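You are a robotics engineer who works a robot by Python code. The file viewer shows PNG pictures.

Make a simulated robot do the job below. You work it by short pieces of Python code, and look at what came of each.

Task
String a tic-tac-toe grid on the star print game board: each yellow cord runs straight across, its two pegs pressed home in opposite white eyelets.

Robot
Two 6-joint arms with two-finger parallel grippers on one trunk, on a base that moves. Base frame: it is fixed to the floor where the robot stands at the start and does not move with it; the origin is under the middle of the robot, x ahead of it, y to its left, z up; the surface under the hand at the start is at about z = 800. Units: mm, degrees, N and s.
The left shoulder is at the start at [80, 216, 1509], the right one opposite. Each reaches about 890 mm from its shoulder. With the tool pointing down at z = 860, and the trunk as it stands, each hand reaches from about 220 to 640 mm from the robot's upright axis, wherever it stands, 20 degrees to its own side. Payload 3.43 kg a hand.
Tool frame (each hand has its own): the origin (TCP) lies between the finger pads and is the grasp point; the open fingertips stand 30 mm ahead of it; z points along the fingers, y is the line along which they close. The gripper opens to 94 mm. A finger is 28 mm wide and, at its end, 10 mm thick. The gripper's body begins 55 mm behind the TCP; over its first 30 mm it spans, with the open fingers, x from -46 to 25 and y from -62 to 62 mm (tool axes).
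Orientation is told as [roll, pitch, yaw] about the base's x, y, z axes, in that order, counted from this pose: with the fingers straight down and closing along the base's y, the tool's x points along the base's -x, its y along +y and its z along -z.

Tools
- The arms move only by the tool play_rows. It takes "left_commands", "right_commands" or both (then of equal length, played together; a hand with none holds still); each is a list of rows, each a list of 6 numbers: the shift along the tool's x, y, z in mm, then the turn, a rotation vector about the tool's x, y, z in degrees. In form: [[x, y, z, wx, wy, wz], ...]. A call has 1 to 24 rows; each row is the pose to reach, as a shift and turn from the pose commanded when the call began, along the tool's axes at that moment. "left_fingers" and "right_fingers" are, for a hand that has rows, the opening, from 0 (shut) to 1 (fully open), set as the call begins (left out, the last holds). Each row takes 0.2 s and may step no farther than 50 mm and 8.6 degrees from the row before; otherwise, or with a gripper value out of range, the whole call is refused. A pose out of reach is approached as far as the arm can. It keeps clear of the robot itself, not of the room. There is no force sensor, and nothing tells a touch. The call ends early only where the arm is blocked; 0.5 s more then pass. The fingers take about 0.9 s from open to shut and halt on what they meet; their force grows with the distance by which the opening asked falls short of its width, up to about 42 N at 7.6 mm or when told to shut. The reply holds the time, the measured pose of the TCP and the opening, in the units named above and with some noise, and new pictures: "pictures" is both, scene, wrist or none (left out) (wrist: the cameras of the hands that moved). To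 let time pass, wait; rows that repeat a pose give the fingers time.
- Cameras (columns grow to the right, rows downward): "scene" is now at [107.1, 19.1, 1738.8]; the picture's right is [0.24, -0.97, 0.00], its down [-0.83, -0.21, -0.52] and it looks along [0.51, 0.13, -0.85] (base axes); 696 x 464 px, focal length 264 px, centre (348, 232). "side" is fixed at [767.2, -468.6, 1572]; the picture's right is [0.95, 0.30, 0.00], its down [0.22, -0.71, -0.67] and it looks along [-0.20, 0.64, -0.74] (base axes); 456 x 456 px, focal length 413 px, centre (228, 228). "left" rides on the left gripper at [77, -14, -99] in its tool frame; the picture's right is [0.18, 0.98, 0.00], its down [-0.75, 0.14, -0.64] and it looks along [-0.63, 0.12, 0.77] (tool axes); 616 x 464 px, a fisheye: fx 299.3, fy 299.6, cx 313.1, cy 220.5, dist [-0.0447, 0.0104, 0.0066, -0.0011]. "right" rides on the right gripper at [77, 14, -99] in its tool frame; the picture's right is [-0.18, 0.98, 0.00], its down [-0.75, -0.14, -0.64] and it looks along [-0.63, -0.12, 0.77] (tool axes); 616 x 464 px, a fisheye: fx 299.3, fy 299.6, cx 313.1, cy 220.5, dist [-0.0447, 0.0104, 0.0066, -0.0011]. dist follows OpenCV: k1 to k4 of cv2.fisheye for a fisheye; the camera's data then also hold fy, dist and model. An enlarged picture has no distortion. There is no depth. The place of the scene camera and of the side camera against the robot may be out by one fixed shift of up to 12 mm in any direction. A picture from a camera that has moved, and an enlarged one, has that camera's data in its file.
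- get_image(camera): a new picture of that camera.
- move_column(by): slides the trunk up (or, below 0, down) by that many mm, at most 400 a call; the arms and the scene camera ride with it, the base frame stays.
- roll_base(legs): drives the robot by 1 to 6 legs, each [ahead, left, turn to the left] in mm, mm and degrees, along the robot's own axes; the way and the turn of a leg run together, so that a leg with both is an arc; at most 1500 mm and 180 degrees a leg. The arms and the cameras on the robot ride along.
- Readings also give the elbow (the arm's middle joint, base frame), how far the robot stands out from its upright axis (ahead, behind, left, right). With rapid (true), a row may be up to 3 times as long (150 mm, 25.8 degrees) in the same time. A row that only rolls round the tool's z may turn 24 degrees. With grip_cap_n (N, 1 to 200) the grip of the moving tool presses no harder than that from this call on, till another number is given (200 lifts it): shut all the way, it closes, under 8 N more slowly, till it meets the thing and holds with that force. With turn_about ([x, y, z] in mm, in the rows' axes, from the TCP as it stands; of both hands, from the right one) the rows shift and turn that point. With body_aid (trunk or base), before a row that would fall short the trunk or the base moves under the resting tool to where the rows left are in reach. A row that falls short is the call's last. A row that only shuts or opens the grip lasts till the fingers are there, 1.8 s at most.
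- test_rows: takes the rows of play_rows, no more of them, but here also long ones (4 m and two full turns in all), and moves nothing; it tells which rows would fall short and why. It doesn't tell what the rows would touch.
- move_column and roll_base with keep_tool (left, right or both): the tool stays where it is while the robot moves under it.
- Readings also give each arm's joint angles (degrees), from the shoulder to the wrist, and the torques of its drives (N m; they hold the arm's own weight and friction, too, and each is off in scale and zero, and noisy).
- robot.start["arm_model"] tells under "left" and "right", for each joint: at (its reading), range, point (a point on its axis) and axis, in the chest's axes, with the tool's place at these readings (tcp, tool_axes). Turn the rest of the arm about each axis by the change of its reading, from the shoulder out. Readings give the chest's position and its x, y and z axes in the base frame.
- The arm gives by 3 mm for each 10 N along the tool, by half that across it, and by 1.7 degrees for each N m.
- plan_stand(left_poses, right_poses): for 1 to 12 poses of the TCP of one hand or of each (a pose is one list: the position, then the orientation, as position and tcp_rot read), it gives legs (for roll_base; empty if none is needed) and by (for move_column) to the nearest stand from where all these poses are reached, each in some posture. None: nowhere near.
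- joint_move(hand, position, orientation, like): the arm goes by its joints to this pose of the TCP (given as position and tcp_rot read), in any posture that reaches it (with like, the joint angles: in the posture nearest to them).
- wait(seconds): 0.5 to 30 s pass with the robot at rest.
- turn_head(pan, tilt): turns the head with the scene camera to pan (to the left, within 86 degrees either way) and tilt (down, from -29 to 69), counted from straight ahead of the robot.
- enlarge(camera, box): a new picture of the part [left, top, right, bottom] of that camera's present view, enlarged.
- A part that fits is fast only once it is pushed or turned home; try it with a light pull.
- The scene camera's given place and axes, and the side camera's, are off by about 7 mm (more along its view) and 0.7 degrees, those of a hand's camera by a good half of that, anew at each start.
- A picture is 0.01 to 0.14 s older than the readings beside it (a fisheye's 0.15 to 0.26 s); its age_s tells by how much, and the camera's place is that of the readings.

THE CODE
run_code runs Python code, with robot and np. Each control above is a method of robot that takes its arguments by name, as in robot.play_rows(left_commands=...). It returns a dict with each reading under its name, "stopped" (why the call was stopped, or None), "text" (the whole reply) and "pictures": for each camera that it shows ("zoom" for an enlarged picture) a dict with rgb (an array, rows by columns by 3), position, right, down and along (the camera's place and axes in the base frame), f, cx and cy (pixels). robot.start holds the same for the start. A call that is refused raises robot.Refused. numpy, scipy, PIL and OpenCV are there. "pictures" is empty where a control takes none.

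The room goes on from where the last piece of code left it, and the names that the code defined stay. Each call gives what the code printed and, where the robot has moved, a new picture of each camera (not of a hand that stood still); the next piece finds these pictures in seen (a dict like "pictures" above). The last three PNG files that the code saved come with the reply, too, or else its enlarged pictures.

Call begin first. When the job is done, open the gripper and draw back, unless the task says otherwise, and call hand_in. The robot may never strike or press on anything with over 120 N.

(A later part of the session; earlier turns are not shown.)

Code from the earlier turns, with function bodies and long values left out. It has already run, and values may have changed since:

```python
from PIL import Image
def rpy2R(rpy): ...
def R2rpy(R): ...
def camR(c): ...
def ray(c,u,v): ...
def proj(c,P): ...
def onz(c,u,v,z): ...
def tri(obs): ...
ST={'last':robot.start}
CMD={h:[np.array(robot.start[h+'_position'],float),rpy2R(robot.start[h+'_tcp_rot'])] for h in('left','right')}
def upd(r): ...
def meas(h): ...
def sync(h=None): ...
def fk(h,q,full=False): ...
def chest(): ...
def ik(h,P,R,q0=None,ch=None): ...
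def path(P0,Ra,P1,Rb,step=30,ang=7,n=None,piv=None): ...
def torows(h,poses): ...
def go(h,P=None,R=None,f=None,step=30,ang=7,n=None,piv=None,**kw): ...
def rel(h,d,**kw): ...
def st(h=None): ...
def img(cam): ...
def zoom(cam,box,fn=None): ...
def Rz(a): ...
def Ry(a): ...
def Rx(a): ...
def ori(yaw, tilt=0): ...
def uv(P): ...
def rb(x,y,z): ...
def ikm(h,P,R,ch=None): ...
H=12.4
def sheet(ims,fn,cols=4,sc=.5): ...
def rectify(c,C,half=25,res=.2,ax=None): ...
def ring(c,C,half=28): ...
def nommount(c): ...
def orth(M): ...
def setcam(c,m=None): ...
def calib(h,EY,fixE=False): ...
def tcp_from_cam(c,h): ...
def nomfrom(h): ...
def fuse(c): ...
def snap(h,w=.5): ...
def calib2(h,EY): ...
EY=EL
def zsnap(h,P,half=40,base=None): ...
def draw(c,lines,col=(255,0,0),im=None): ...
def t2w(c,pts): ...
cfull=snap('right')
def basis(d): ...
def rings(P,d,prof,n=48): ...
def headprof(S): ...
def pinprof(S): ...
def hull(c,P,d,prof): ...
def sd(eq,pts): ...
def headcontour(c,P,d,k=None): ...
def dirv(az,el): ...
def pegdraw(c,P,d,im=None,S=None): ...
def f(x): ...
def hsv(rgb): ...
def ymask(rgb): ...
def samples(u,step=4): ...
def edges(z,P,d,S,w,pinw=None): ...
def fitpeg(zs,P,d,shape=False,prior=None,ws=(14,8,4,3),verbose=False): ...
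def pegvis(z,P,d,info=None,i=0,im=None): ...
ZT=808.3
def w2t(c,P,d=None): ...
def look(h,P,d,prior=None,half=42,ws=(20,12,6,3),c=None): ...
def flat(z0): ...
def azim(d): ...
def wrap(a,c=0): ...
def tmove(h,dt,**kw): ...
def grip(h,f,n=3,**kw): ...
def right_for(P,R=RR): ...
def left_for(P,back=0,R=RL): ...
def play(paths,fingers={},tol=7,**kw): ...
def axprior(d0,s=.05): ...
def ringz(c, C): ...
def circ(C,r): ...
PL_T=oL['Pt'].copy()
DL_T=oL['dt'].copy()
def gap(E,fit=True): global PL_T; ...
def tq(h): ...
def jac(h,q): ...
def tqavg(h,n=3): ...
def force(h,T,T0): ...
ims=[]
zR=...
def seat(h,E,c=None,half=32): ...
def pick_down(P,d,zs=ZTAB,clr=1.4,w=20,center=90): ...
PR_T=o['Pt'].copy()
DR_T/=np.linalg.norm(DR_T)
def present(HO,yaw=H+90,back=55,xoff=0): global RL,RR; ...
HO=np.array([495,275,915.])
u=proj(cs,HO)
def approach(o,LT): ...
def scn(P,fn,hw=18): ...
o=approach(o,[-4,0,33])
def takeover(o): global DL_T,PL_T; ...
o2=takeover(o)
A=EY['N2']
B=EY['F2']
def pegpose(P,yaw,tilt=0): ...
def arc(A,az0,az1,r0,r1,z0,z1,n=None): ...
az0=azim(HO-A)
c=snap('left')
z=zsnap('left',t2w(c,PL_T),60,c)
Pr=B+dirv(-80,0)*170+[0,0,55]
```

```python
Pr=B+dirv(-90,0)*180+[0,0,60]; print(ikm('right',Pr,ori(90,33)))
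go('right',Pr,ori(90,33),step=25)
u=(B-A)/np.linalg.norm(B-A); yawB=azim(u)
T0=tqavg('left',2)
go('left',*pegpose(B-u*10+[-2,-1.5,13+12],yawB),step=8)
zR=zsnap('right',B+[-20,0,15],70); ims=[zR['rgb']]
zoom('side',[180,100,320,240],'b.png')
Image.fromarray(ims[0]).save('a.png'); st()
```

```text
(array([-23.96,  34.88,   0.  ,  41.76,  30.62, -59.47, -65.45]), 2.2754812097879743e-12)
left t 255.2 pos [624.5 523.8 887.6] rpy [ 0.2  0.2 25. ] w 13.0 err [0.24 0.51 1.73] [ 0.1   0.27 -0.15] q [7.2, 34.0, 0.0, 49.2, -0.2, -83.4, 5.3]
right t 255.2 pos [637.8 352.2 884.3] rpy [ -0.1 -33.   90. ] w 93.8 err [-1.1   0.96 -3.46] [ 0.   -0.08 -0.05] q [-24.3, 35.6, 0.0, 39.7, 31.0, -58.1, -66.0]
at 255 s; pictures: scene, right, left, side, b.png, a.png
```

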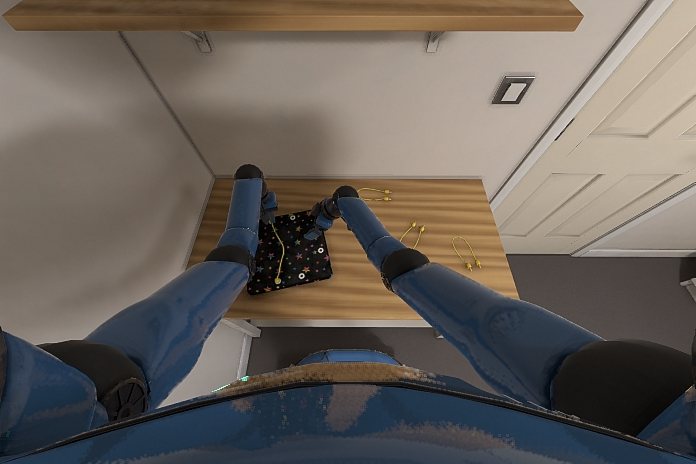

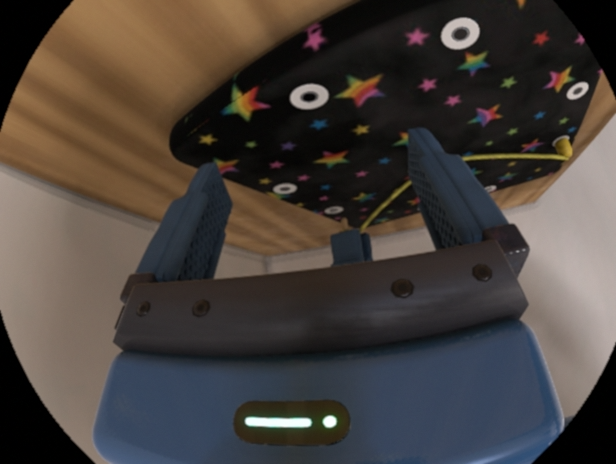

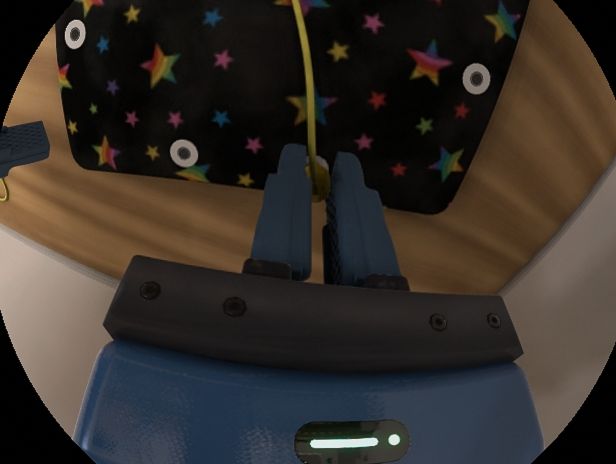

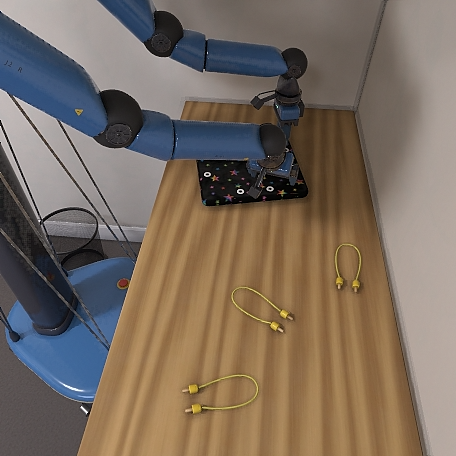

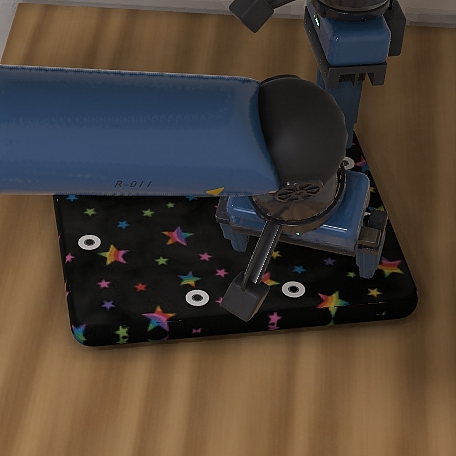

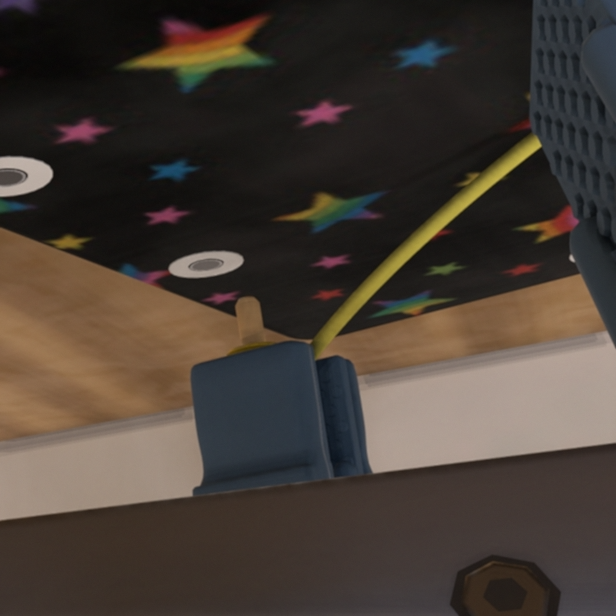

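```python
rel('left',u*10,step=4)
g,im,z=gap(B)
def sidecheck(E,half=30):
    cL=snap('left'); cR_=snap('right'); Pg=t2w(cL,PL_T); dg=cL['tcp'][1]@DL_T
    z=zsnap('right',(Pg+E)/2,half,cR_); rr=ringz(z,E)
    P,d,info=fitpeg([z],Pg,dg,prior=lambda P,d:list((d-dg)/.05)+[np.dot(P-Pg,z['along'])/.5],ws=(12,6,3))
    v=E-z['position']; v[2]=0; v/=np.linalg.norm(v); lat=np.array([-v[1],v[0],0])
    im=pegvis(z,P,d,info)
    if rr is not None:
        tip=P+13*d; cam=z['position']
        # lateral offset at the ring's range
        lo=np.dot(tip-cam,lat)/np.dot(tip-cam,v)*np.dot(E-cam,v)-np.dot(rr[0]-cam,lat)/np.dot(rr[0]-cam,v)*np.dot(E-cam,v)
        print('  side: lateral',round(lo,2),'along',lat,'tilt',round(np.degrees(np.dot(d,lat)),1),info['n']); im=draw(z,[circ(rr[0],9.5)],im=im)
    return im
im2=sidecheck(B)
sheet([im,im2],'a.png',2,1); st('left'); print(force('left',tqavg('left',2),T0))
```

```text
tip-hole [-0.1  -2.19 14.65] r 9.57 61 hole [638.93 531.99 827.76]
  side: lateral 0.14 along [-1.    0.05  0.  ] tilt -0.3 [(11, 10)]
left t 257.8 pos [635.7 526.9 888.7] rpy [ 0.2  0.2 25. ] w 13.0 err [ 2.39 -0.64  2.83] [ 0.1   0.27 -0.15] q [7.2, 36.8, 0.0, 44.5, -0.2, -81.4, 5.3]
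[-0.09 -0.2  -1.21]
at 259 s; pictures: scene, left, side, a.png
```

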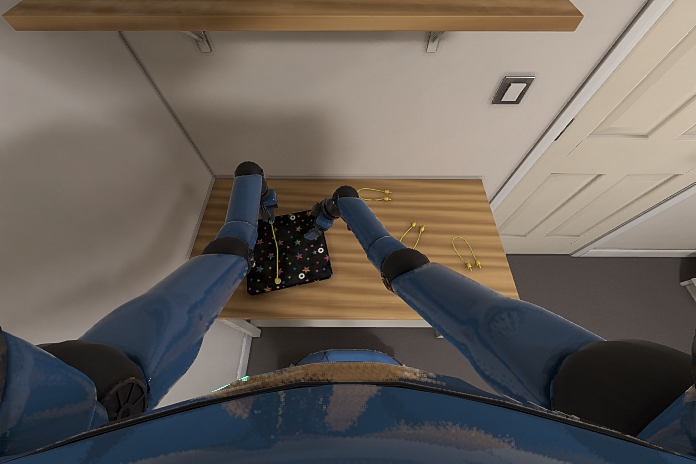

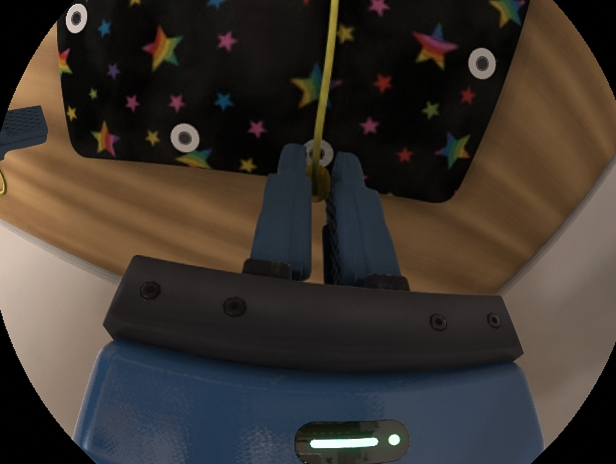

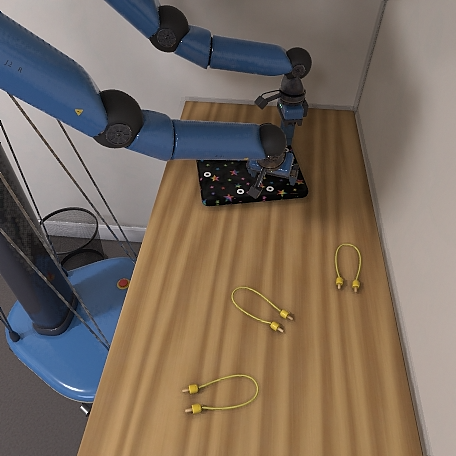

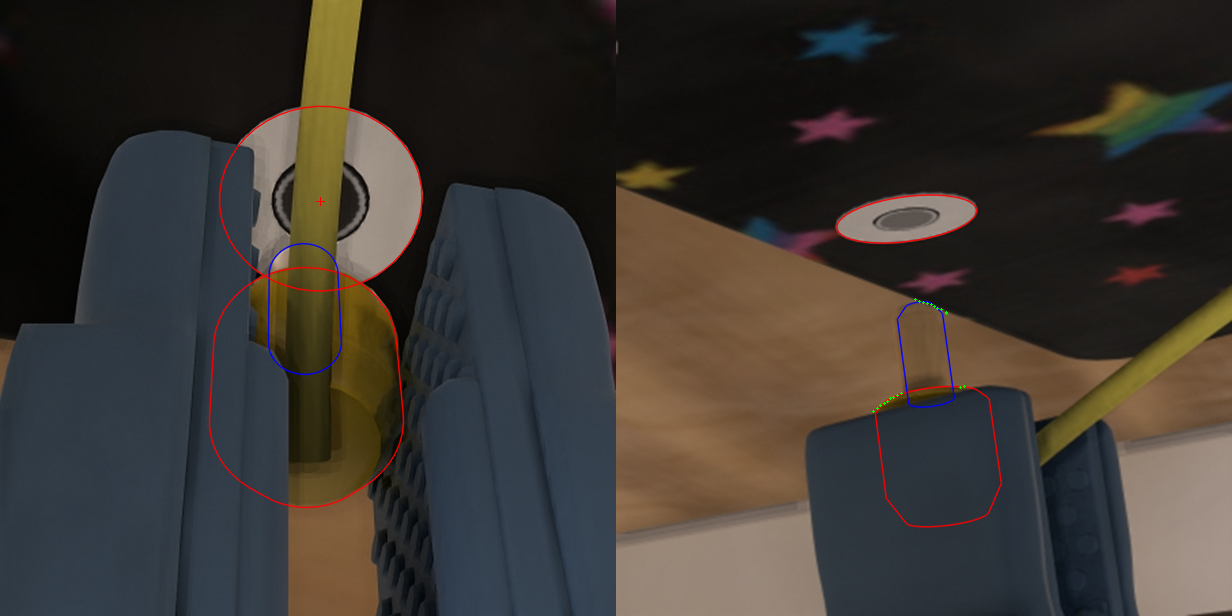

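```python
def centre(E,g):
    rel('left',[-g[0],-g[1],8-g[2]],step=3); g,im,z=gap(E)
    rel('left',[-g[0],-g[1],3-g[2]],step=2); g,im,z=gap(E)
    if np.hypot(g[0],g[1])>.7:
        rel('left',[-g[0]*.8,-g[1]*.8,0],step=2); g,im,z=gap(E)
    return g,im
def press(E,g,side=True):
    T0=tqavg('left',3); e0=meas('left')[0][2]-CMD['left'][0][2]; zseat=E[2]+PL_T[2]; tot=0; ims=[]
    steps=[g[2]+4,4,4,3,3,2.5]
    for k,dz in enumerate(steps):
        rel('left',[0,0,-dz],step=1.5,tol=16); tot+=dz; F=force('left',tqavg('left',2),T0); p=meas('left')[0]
        print('  cmd depth',round(tot-g[2],1),'above seat',round(p[2]-zseat,1),'give',round(p[2]-CMD['left'][0][2]-e0,1),'F',F)
        if k<2 and F[2]>9: print('resists early'); return None,ims
        if F[2]>26: break
    if side: ims.append(zsnap('right',E+[0,0,12],25)['rgb'])
    return tot-g[2]-13,ims
g,im=centre(B,g); im2=sidecheck(B)
over,ims=press(B,g); print(over)
g2,im3,z=gap(B)
sheet([im,im2,im3]+ims,'a.png',2,1)
```

```text
tip-hole [0.47 0.03 7.55] r 9.55 50 hole [638.16 531.15 827.76]
tip-hole [-0.21  1.06  2.54] r 9.6 41 hole [638.43 532.23 827.76]
tip-hole [-0.35  0.13  2.73] r 9.58 41 hole [638.31 531.14 827.76]
  side: lateral -0.17 along [-1.    0.05  0.  ] tilt -1.0 [(6, 41)]
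  cmd depth 4.0 above seat 10.5 give 1.9 F [-2.1  -2.84  2.65]
  cmd depth 8.0 above seat 7.4 give 2.8 F [-2.55 -2.43  3.79]
  cmd depth 12.0 above seat 4.0 give 3.4 F [-3.55 -0.45  5.39]
  cmd depth 15.0 above seat 0.4 give 2.8 F [-4.06 -0.93  8.19]
  cmd depth 18.0 above seat 0.4 give 5.8 F [-6.66 -0.72 13.39]
  cmd depth 20.5 above seat 0.3 give 8.2 F [-9.46 -0.91 18.6 ]
7.5
tip-hole [ -0.27  -0.35 -11.48] r 9.51 21 hole [638.92 531.21 827.76]
at 277 s; pictures: scene, left, side, a.png
```

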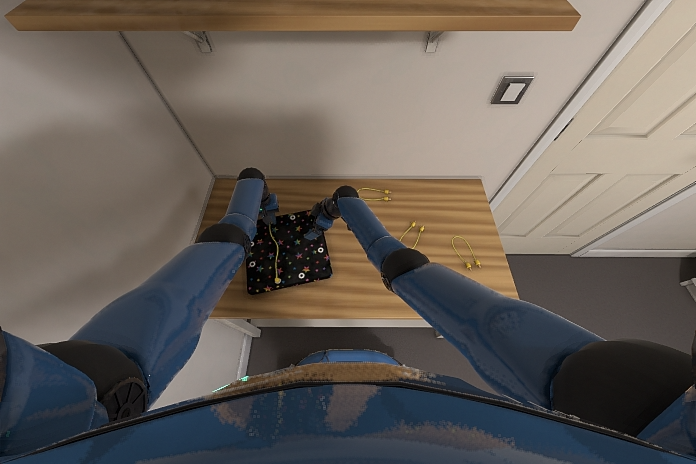

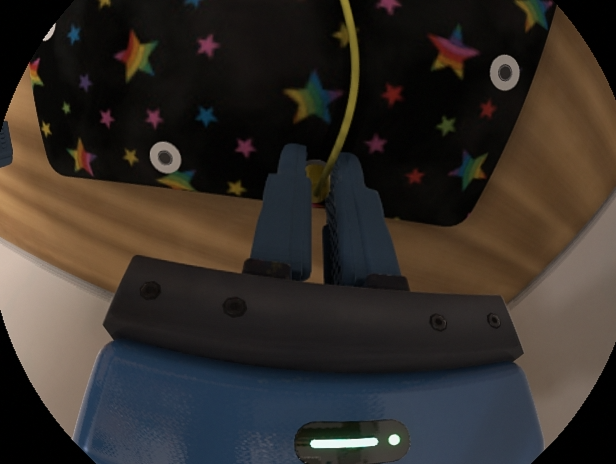

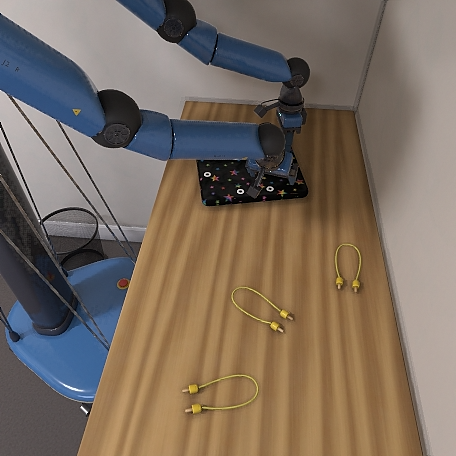

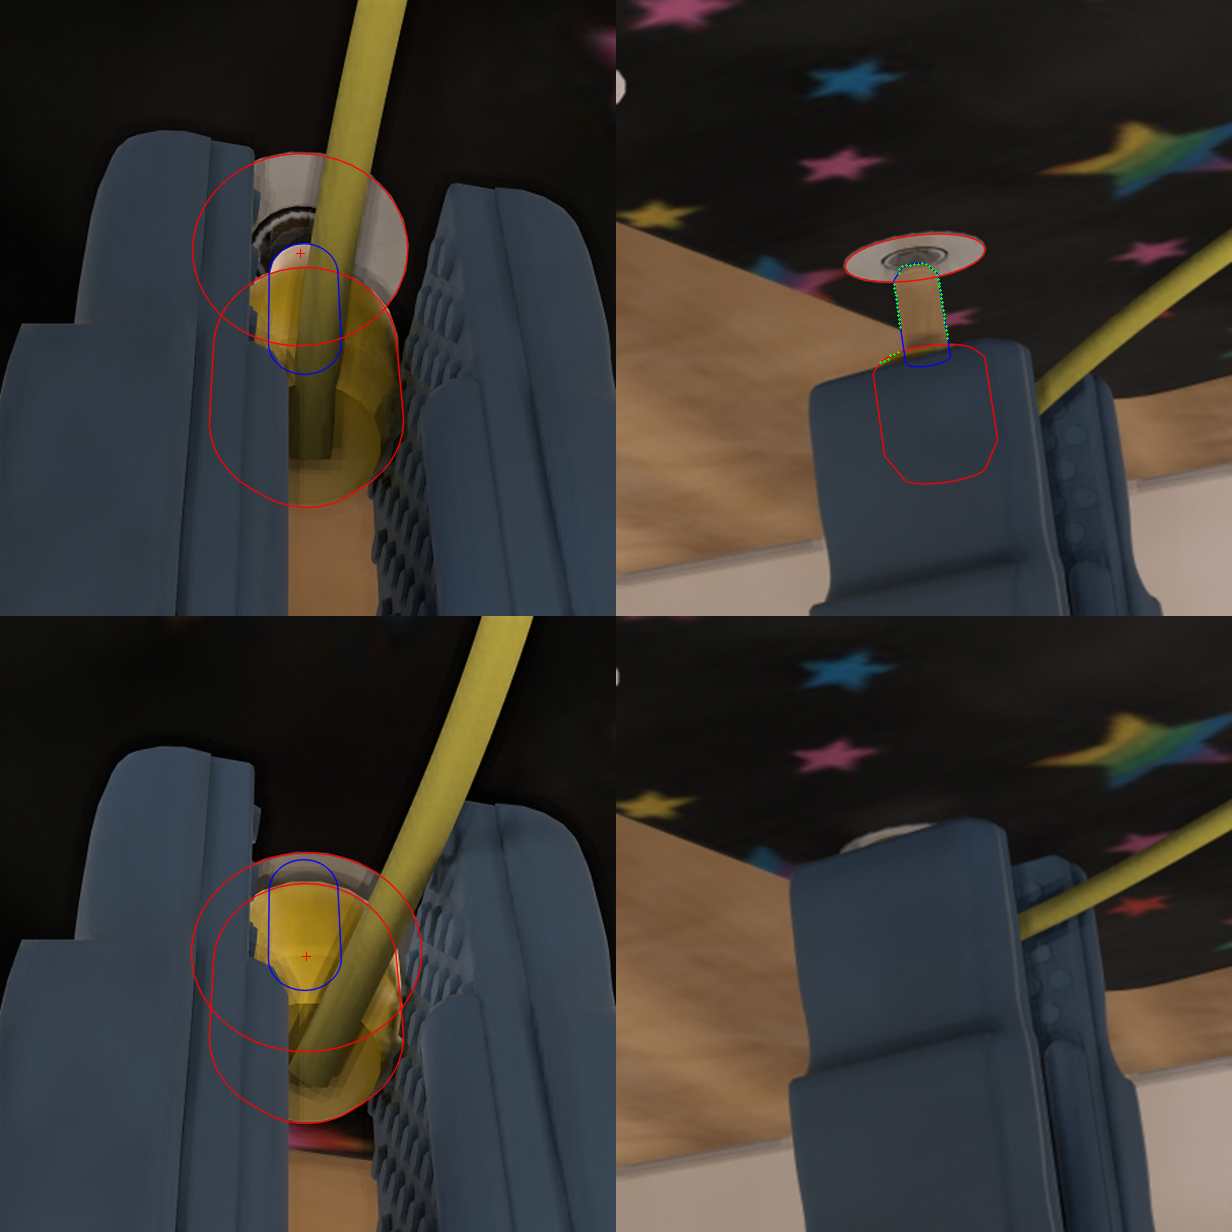

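```python
def finish(E,give=8.):
    z0=meas('left')[0][2]
    rel('left',[0,0,give],step=2.5,tol=16); Tn=tqavg('left',2); z1=meas('left')[0][2]
    rel('left',[0,0,2],step=1,tol=16); F=force('left',tqavg('left',2),Tn); z2=meas('left')[0][2]
    print('  pull: z pressed/neutral/pulled',z0,z1,z2,'F',F)
    rel('left',[0,0,-give-2],step=2,tol=16)
    rel('left',[0,0,give-.5],step=2.5,tol=16)
    grip('left',26/94,3)
    rel('left',[0,0,25],step=8)
    grip('left',45/94,2)
    return seat('left',E)
oL=finish(B); oR=seat('right',B)
sheet([oL['vis'],oR['z']['rgb']],'a.png',2,1)
go('right',[620,100,950],ori(90,10))
rel('left',[0,0,45],step=20)
go('left',[500,540,950],ori(0,0))
zoom('side',[180,100,320,240],'b.png');
```

```text
pull: z pressed/neutral/pulled 861.2 861.3 863.6 F [ 0.16 -0.01 -5.98]
left peg world [637.8  531.66 829.03] [-0. -0. -1.] tool [-4.28 -0.3  58.22] [ 0.01 -0.    1.  ] [(160, 0)] 0.99
  ring [638.44 532.09 827.76] 9.53 70  head-ring [-0.64 -0.42  1.28]
  height if centred -0.19
right peg world [638.43 530.06 829.35] [-0.   -0.01 -1.  ] tool [-118.5     0.19  143.02] [0.56 0.   0.83] [(79, 0)] 0.85
  ring [638.64 535.18 827.76] 9.72 48  head-ring [-0.21 -5.11  1.6 ]
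  height if centred -0.12
at 293 s; pictures: scene, right, left, side, a.png, b.png
```

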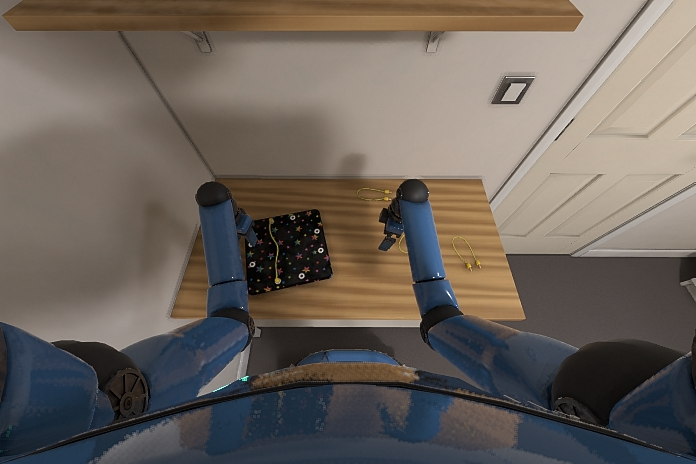

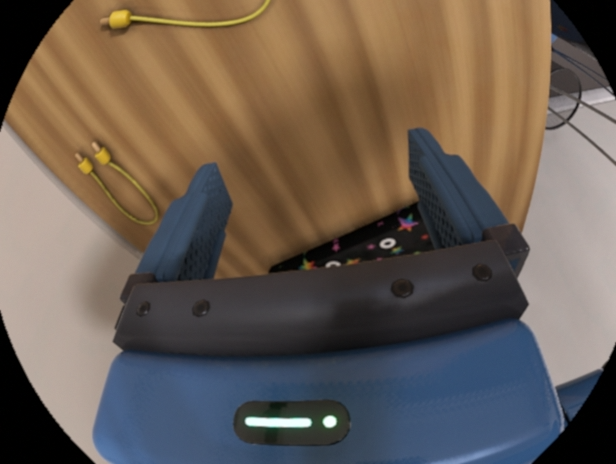

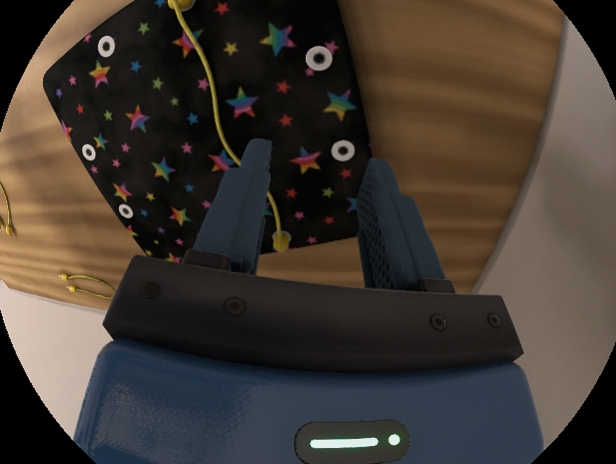

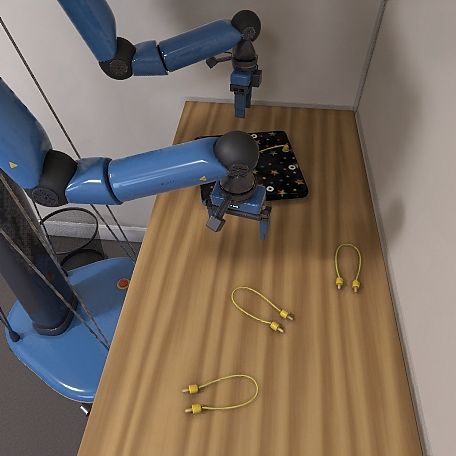

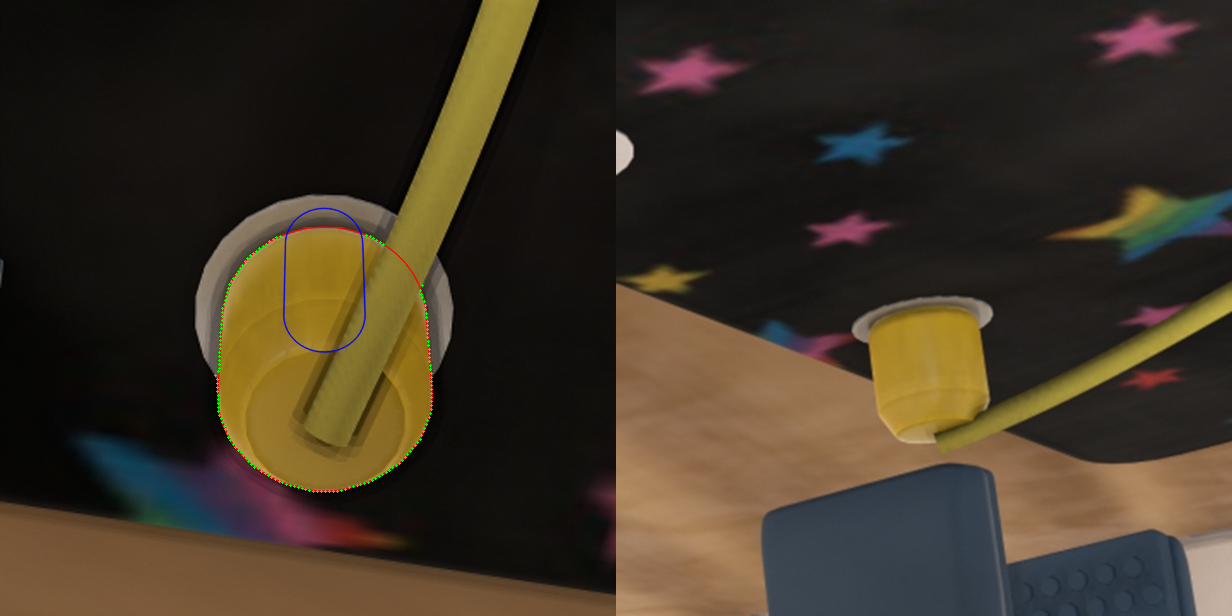

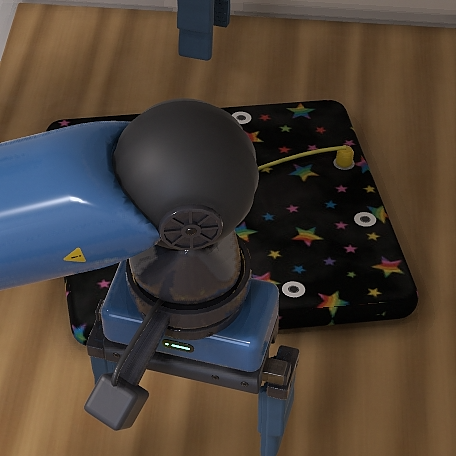

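```python
cc=setcam(cfull)
def guess(c,head,tip,z=ZT):
    Hh=onz(c,*head,z); T=onz(c,*tip,z); d=(T-Hh)/np.linalg.norm(T-Hh); return Hh+7.7*d,d
gC=[guess(cc,(134,164),(120,168)),guess(cc,(148,194),(134,197))]; print(gC)
P,d=gC[0]
print(ikm('right',P+d*15+[0,0,70],ori(azim(d)+180)))
go('right',P+d*5+[0,0,75],ori(140),ang=8)
z=zsnap('right',(gC[0][0]+gC[1][0])/2,60)
im=None
for P,d in gC: im=pegdraw(z,P,d,im)
Image.fromarray(im).save('a.png')
```

```text
[(array([745.29, -31.84, 808.3 ]), array([ 0.93, -0.38,  0.  ])), (array([759.39,   1.24, 808.3 ]), array([ 0.93, -0.37,  0.  ]))]
(array([   8.  ,   37.47,    0.  ,   41.29,    0.  ,  -78.76, -153.33]), 1.648244794773491e-13)
at 295 s; pictures: scene, right, side, a.png
```

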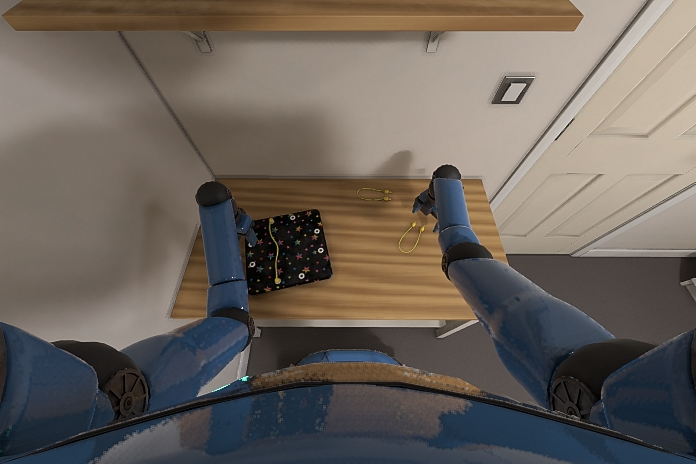

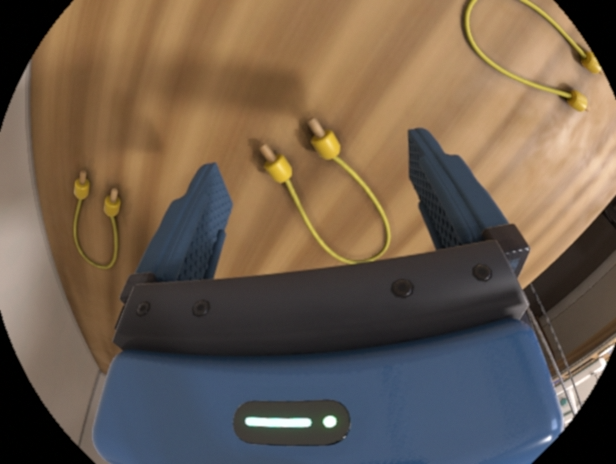

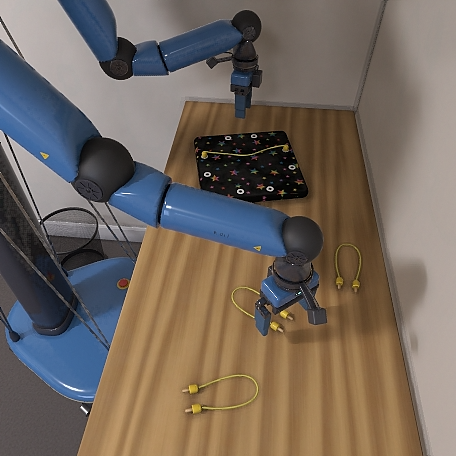

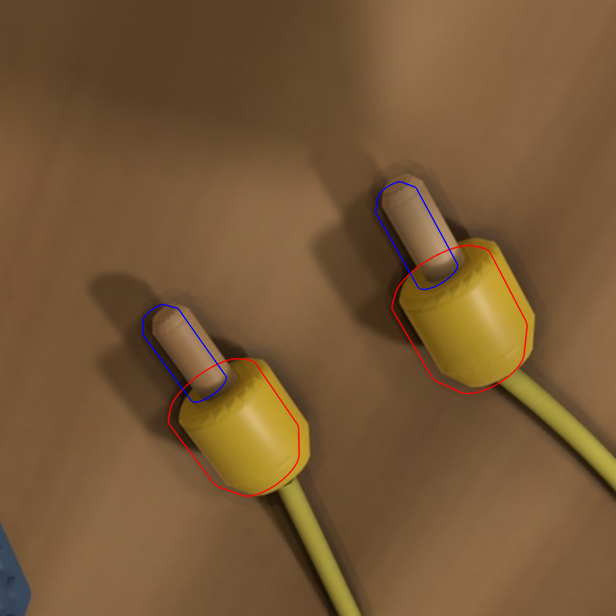

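```python
P,d,info=fitpeg([z],*gC[1],ws=(20,12,6,3)); print(P,d,info['n'],info['inl'])
P,d,info=fitpeg([z],P,d,prior=flat(ZT),ws=(6,3)); print(P,d,info['n'],info['inl'])
o=pick_down(P,d); Image.fromarray(o['vis']).save('a.png'); st('right')
```

```text
[758.38   0.19 808.35] [ 0.93 -0.36 -0.01] [(83, 46)] 1.0
[758.35   0.21 808.33] [ 0.93 -0.37 -0.  ] [(84, 46)] 0.99
phi 0.1 yaw 158.6 tgt [-15.31   0.    23.97]
Traceback (most recent call last):
  File "code49", line 4, in <module>
    o=pick_down(P,d); Image.fromarray(o['vis']).save('a.png'); st('right')
  File "code39", line 9, in pick_down
    go('right',G+[0,0,22],step=12,f=w/94)
    ~~^^^^^^^^^^^^^^^^^^^^^^^^^^^^^^^^^^^
  File "code3", line 66, in go
    return play({h:path(*CMD[h],P,R,step,ang,n,piv)},{} if f is None else {h:f},**kw)
  File "code26", line 10, in play
    if e>3: raise RuntimeError('out of reach %s %s %s %.1f'%(h,P,q,e))
            ^^^^^^^^^^^^^^^^^^^^^^^^^^^^^^^^^^^^^^^^^^^^^^^^^^^^^^^^^^
RuntimeError: out of reach right [772.6   -5.37 854.3 ] [   4.95   49.85    0.     12.5     0.01  -61.31 -151.15] 5.6
at 296 s; pictures: scene, right, side
```

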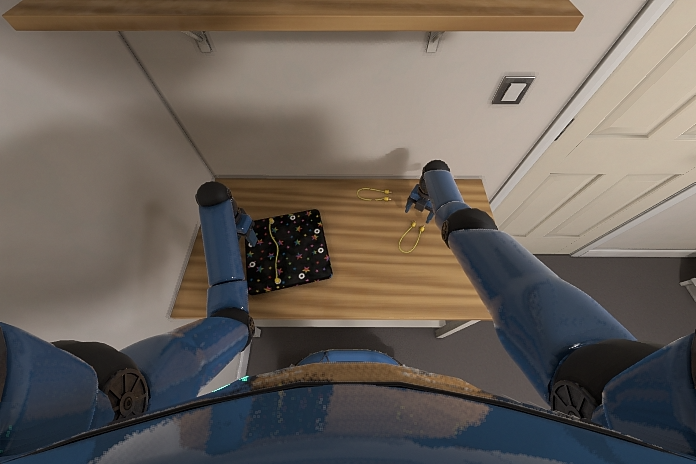

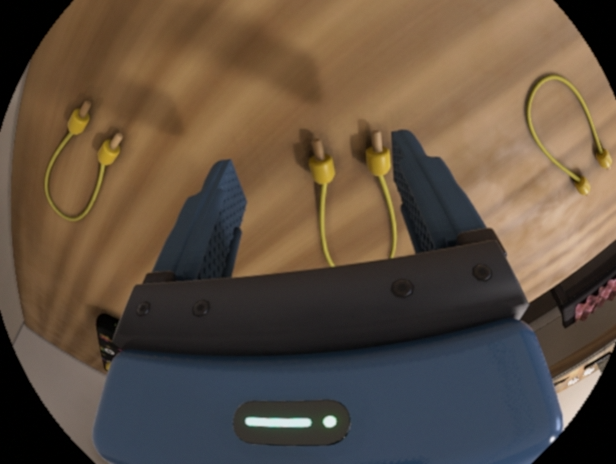

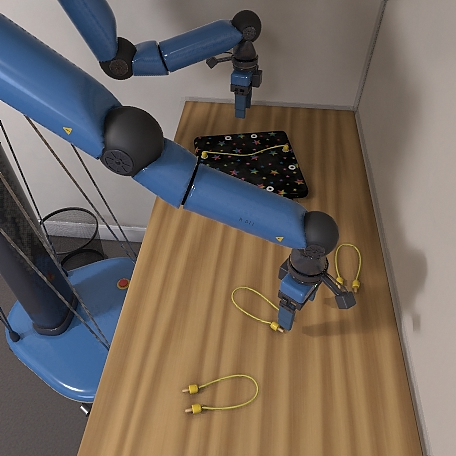

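```python
def column(by):
    z0=ST['last']['chest position'][2]; r=upd(robot.move_column(by=by)); dz=r['chest position'][2]-z0
    if r['stopped']: print(r['text'])
    for h in CMD: CMD[h][0]=CMD[h][0]+[0,0,dz]
    print('trunk moved',dz,'now',r['chest position'][2]); st()
go('left',[520,480,1010],ori(H-20,25))
go('right',[765,-5,965])
column(-90)
o=pick_down(P,d); Image.fromarray(o['vis']).save('a.png'); st('right')
```

```text
trunk moved -89.09999999999991 now 1357.9
left t 301.9 pos [520.2 479.1 922.9] rpy [  0.2 -24.6  -7.7] w 45.2 err [ 0.2 -0.9  2. ] [ 0.23  0.37 -0.02] q [12.6, 3.0, 0.0, 114.1, 12.9, -95.7, -28.9]
right t 301.9 pos [765.8  -4.9 873.6] rpy [ -0.1   0.3 158.6] w 29.8 err [ 0.8  0.1 -2.3] [-0.02 -0.32  0.01] q [4.7, 36.2, 0.0, 59.0, 0.0, -95.0, -150.9]
phi 0.1 yaw 158.6 tgt [-15.31   0.    23.97]
right peg world [758.41   0.19 808.17] [ 0.93 -0.36 -0.  ] tool [-13.88   0.58  42.94] [ 1.   -0.01  0.  ] [(91, 73)] 0.96
right peg world [759.2   -0.35 808.22] [ 0.93 -0.36 -0.  ] tool [-16.46   0.63  29.7 ] [ 1.   -0.01  0.  ] [(82, 61)] 0.85
right peg world [759.33  -1.28 808.1 ] [ 0.93 -0.36  0.  ] tool [-14.83  -0.15  22.82] [ 1. -0.  0.] [(78, 65)] 0.9
right t 306.9 pos [773.2  -6.4 831.5] rpy [  0.    0.2 158.6] w 19.8 err [ 0.79  0.19 -3.1 ] [-0.07 -0.19  0.01] q [4.9, 39.2, 0.0, 46.0, 0.0, -85.1, -151.0]
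at 307 s; pictures: scene, right, left, side, a.png
```

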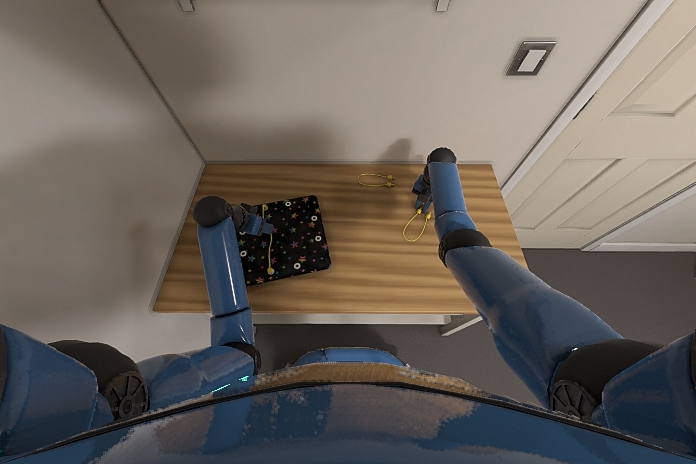

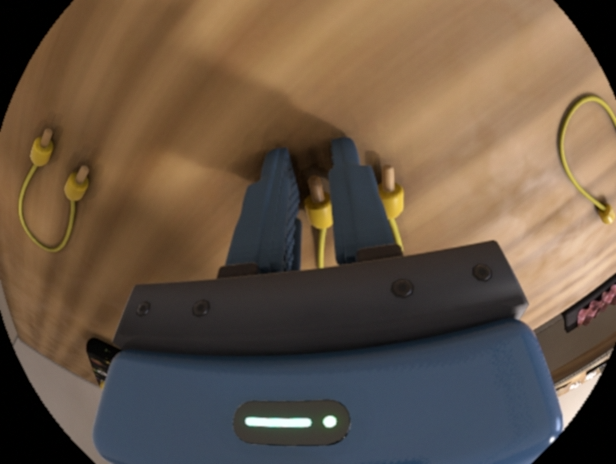

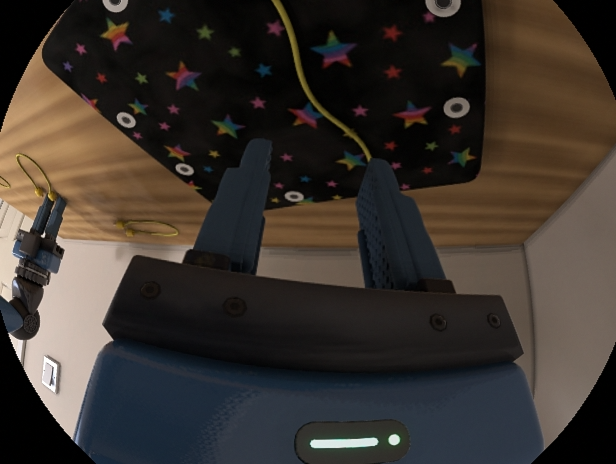

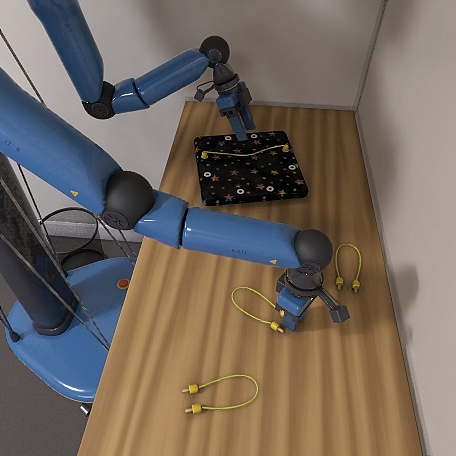

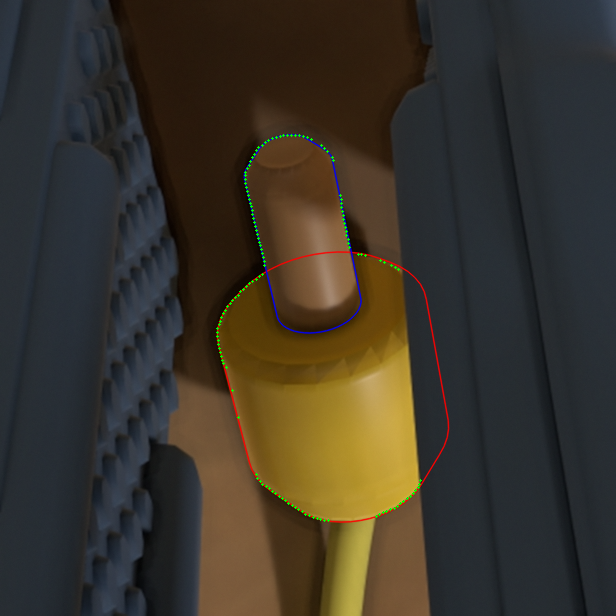

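```python
def pick_close(o):
    global PR_T,DR_T
    P,d=o['P'],o['d']; pr=lambda PP,dd:[(PP[2]-P[2])/1.,(dd[2]-d[2])/.02*2]
    o2=look('right',P,d,pr,ws=(8,5,3)); e=o2['Pt']-o['tgt']
    if np.abs(e).max()>.9:
        tmove('right',e*.8,step=3); o2=look('right',o2['P'],o2['d'],pr,ws=(12,6,3))
    grip('right',0,5,grip_cap_n=25); print('right width',ST['last']['right_width'])
    PR_T=o2['Pt'].copy(); PR_T[1]=0; DR_T=o2['dt'].copy(); DR_T[1]=0; DR_T/=np.linalg.norm(DR_T)
    rel('right',[0,0,35],step=10); print('right width',ST['last']['right_width'])
    return o2
o2=pick_close(o)
go('right',[690,80,880],ori(130),step=22)
column(90)
go('right',[600,150,900],ori(110),step=22)
go('left',[480,440,960],ori(H-90,25),ang=8)
go('right',[535,300,900],ori(H+90,15),step=22)
HO=np.array([540,255,920.])
o=present(HO,back=45,xoff=0); Image.fromarray(o['vis']).save('a.png'); st(); scn(HO,'b.png',40);
```

```text
right peg world [758.94  -1.03 807.49] [ 0.93 -0.36 -0.01] tool [-15.29  -0.24  23.43] [ 1.   -0.    0.01] [(81, 65)] 0.87
right width 4.4
right width 4.4
trunk moved 87.70000000000005 now 1445.5
left t 314.0 pos [ 520.1  481.1 1011.3] rpy [  0.2 -24.6  -7.7] w 45.2 err [0.1 1.1 2.7] [ 0.23  0.37 -0.02] q [12.6, 3.1, 0.0, 114.2, 12.9, -96.0, -28.9]
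right t 314.0 pos [689.5  81.5 967.1] rpy [ -0.2   0.2 130.2] w 4.4 err [-0.5  1.5 -0.6] [-0.02 -0.28  0.2 ] q [-6.0, 25.8, 0.0, 77.3, -0.1, -102.8, -111.8]
expected [541.51 253.43 918.63] [ 0.15 -0.69 -0.7 ]
left peg world [541.13 256.22 919.62] [ 0.16 -0.72 -0.67] tool [ 2.16  1.4  80.96] [-0.05  0.01  1.  ] [(127, 0)] 0.95
left t 325.1 pos [529.  310.1 979.6] rpy [  0.  -44.8 -77.7] w 40.3 err [0.84 1.23 4.45] [ 0.2   0.04 -0.1 ] q [3.6, 7.1, 0.0, 95.6, 45.9, -101.6, -83.7]
right t 325.1 pos [547.1 227.4 924.9] rpy [ -0.6 -44.2 102.6] w 4.4 err [ 1.23 -0.91 -1.12] [-0.15 -0.47 -0.22] q [-12.0, 8.0, 0.0, 85.1, 43.2, -83.5, -79.3]
at 325 s; pictures: scene, right, left, side, a.png, b.png
```

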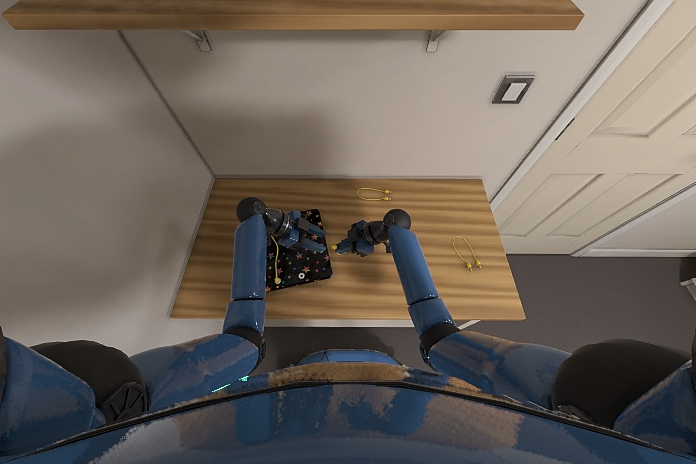

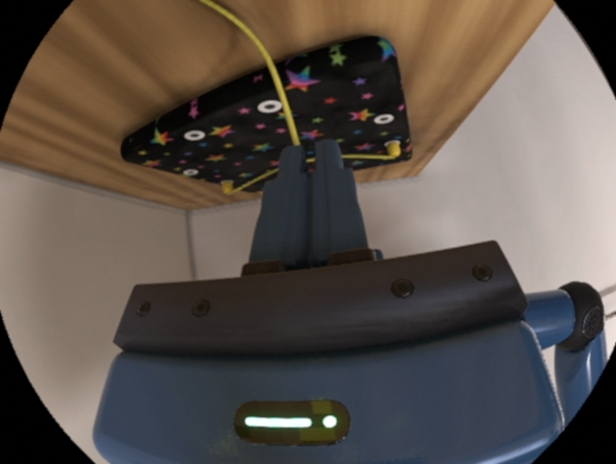

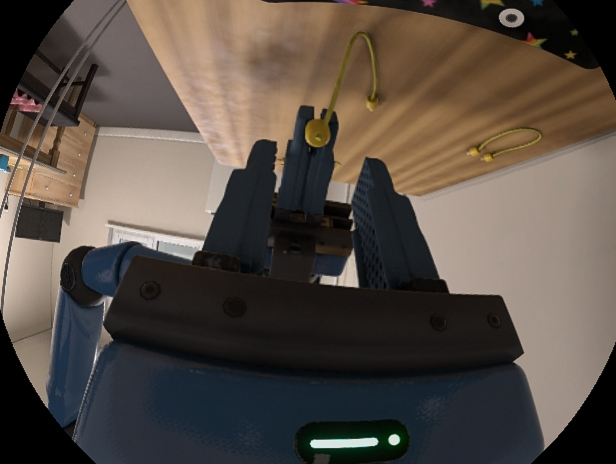

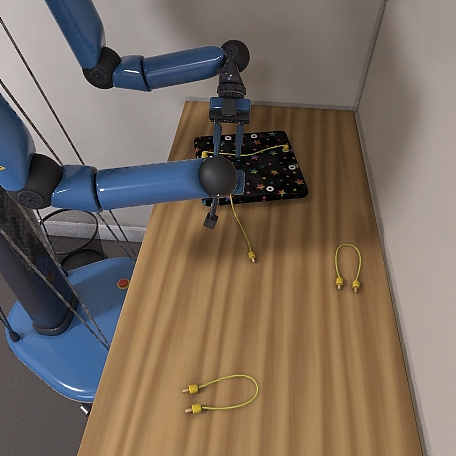

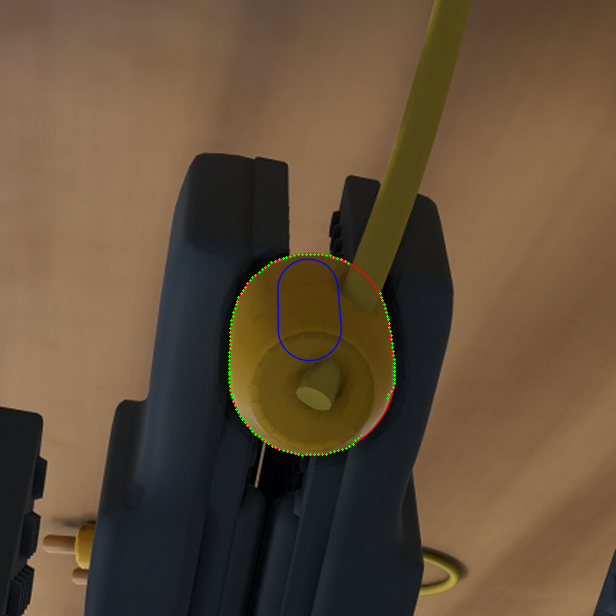

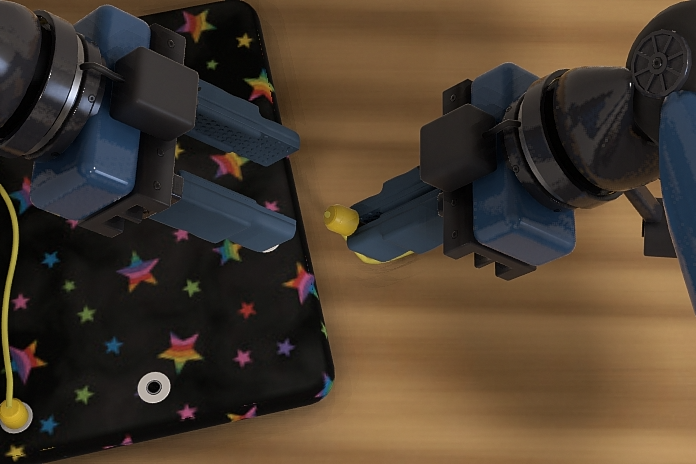

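```python
o=approach(o,[0.5,0,33]); Image.fromarray(o['vis']).save('a.png'); st(); scn(HO,'b.png');
```

```text
left peg world [540.68 256.4  919.31] [ 0.17 -0.73 -0.66] tool [ 1.53 -0.33 43.74] [-0.07  0.01  1.  ] [(122, 2)] 0.94
left peg world [540.96 257.02 918.97] [ 0.16 -0.72 -0.68] tool [ 0.36  0.57 33.42] [-0.05  0.01  1.  ] [(124, 3)] 0.59
left t 328.1 pos [536.1 278.9 942.8] rpy [  0.  -44.8 -77.7] w 32.3 err [-0.06  1.44  3.  ] [ 0.2   0.04 -0.1 ] q [-0.9, 6.8, 0.0, 89.6, 45.0, -94.0, -85.0]
right t 328.1 pos [547.1 227.4 924.9] rpy [ -0.6 -44.2 102.6] w 4.4 err [ 1.23 -0.91 -1.12] [-0.15 -0.47 -0.22] q [-12.0, 8.0, 0.0, 85.1, 43.2, -83.5, -79.3]
at 328 s; pictures: scene, left, side, a.png, b.png
```

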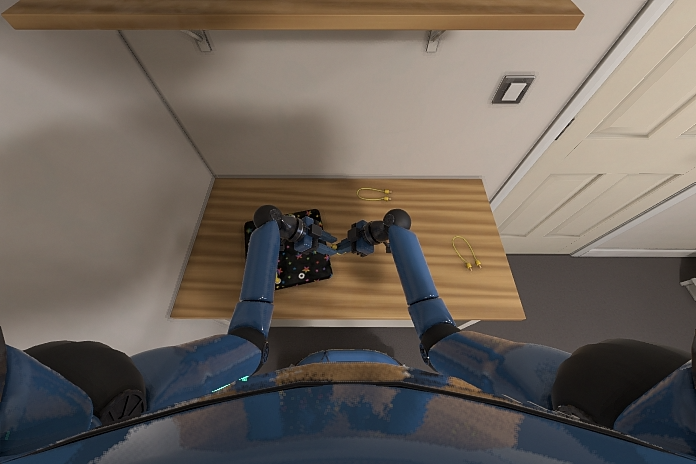

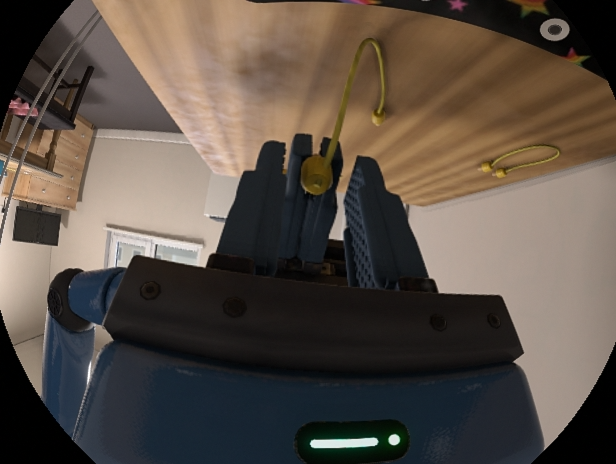

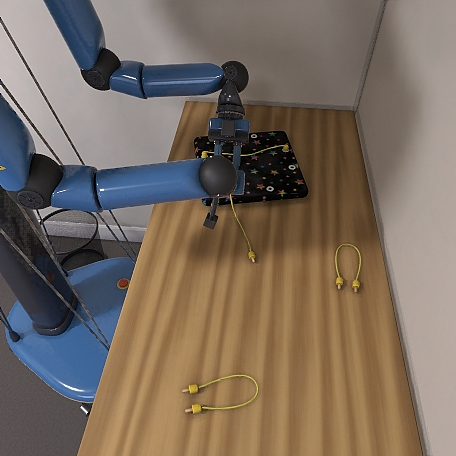

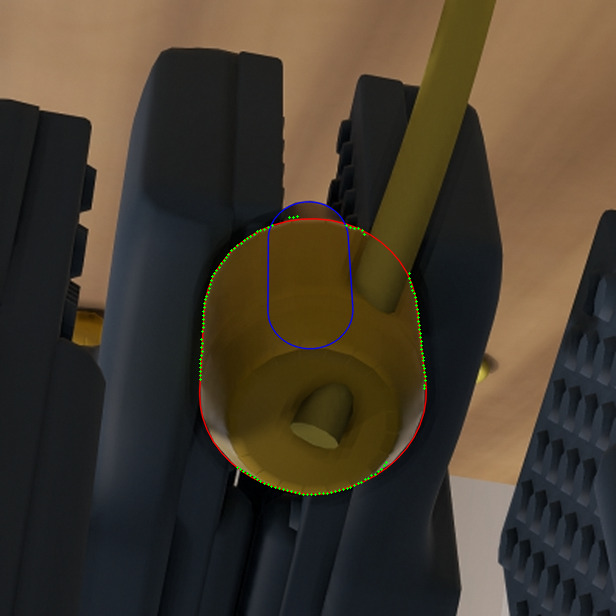

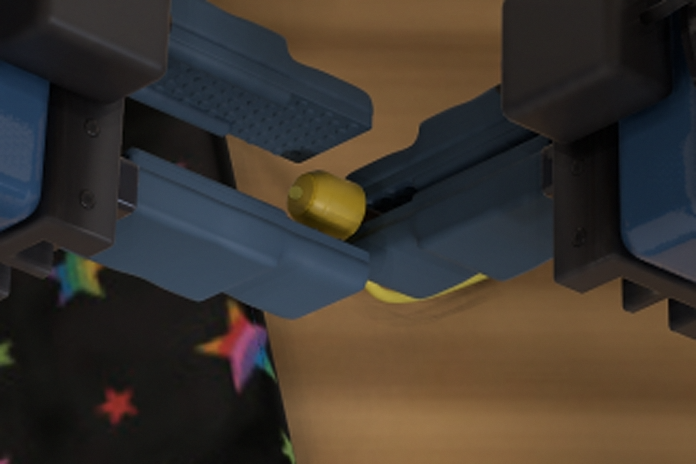

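```python
def align(o,k=1.):
    a=np.degrees(o['dt'][0])*k
    if abs(a)>1.2:
        R=CMD['left'][1]; R2=R@Ry(a); Pw=CMD['left'][0]+R@o['Pt']
        go('left',Pw-R2@o['Pt'],R2,ang=2,piv=o['Pt'])
    dg=o['d']; o=look('left',o['P'],o['d'],axprior(dg,.3),ws=(12,6,3,3)); o['dg']=dg
    return o
o=align(o); v1=o['vis']
o2=takeover(o)
go('right',[620,90,950],ori(110,10),f=1)
def unwind(P0,P1,yaw1,t0=45):
    ps=[]
    for s in np.arange(1,31)/30:
        yaw=-78+(yaw1+78)*s; tilt=t0*min(1,(1-s)/.5)
        ps.append(pegpose(P0+(P1-P0)*s,yaw,tilt))
    return ps
Pn=CMD['left'][0]+CMD['left'][1]@PL_T; print(Pn,R2rpy(CMD['left'][1]))
t0=-R2rpy(CMD['left'][1])[1]
play({'left':unwind(Pn,np.array([540,285,915.]),125,t0)})
c=snap('left'); z=zsnap('left',t2w(c,PL_T),60,c)
sheet([v1,o2['vis'],pegdraw(z,t2w(c,PL_T),c['tcp'][1]@DL_T)],'a.png',2,1); st()
```

```text
left peg world [540.94 256.53 919.58] [ 0.16 -0.72 -0.68] tool [ 0.97  0.44 33.64] [0.01 0.01 1.  ] [(118, 5)] 0.93
left width 13.0
left peg world [541.32 256.14 919.62] [ 0.15 -0.72 -0.68] tool [ 0.44  0.46 33.63] [ 0.01 -0.    1.  ] [(50, 0)] 0.74
[541.65 254.63 915.72] [ -0.   -47.74 -77.6 ]
left t 343.8 pos [542.2 287.8 952.9] rpy [  0.    0.  124.8] w 13.0 err [2.08 2.18 4.27] [ 0.   0.  -0.2] q [-19.6, 12.7, 0.0, 94.4, -0.2, -107.1, 132.1]
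right t 343.8 pos [620.   89.9 949.2] rpy [ -0.2  -9.9 110.1] w 93.4 err [ 0.  -0.1 -0.8] [-0.03 -0.22  0.07] q [-5.4, 15.0, 0.0, 90.0, 10.3, -104.9, -89.4]
at 344 s; pictures: scene, right, left, side, a.png
```

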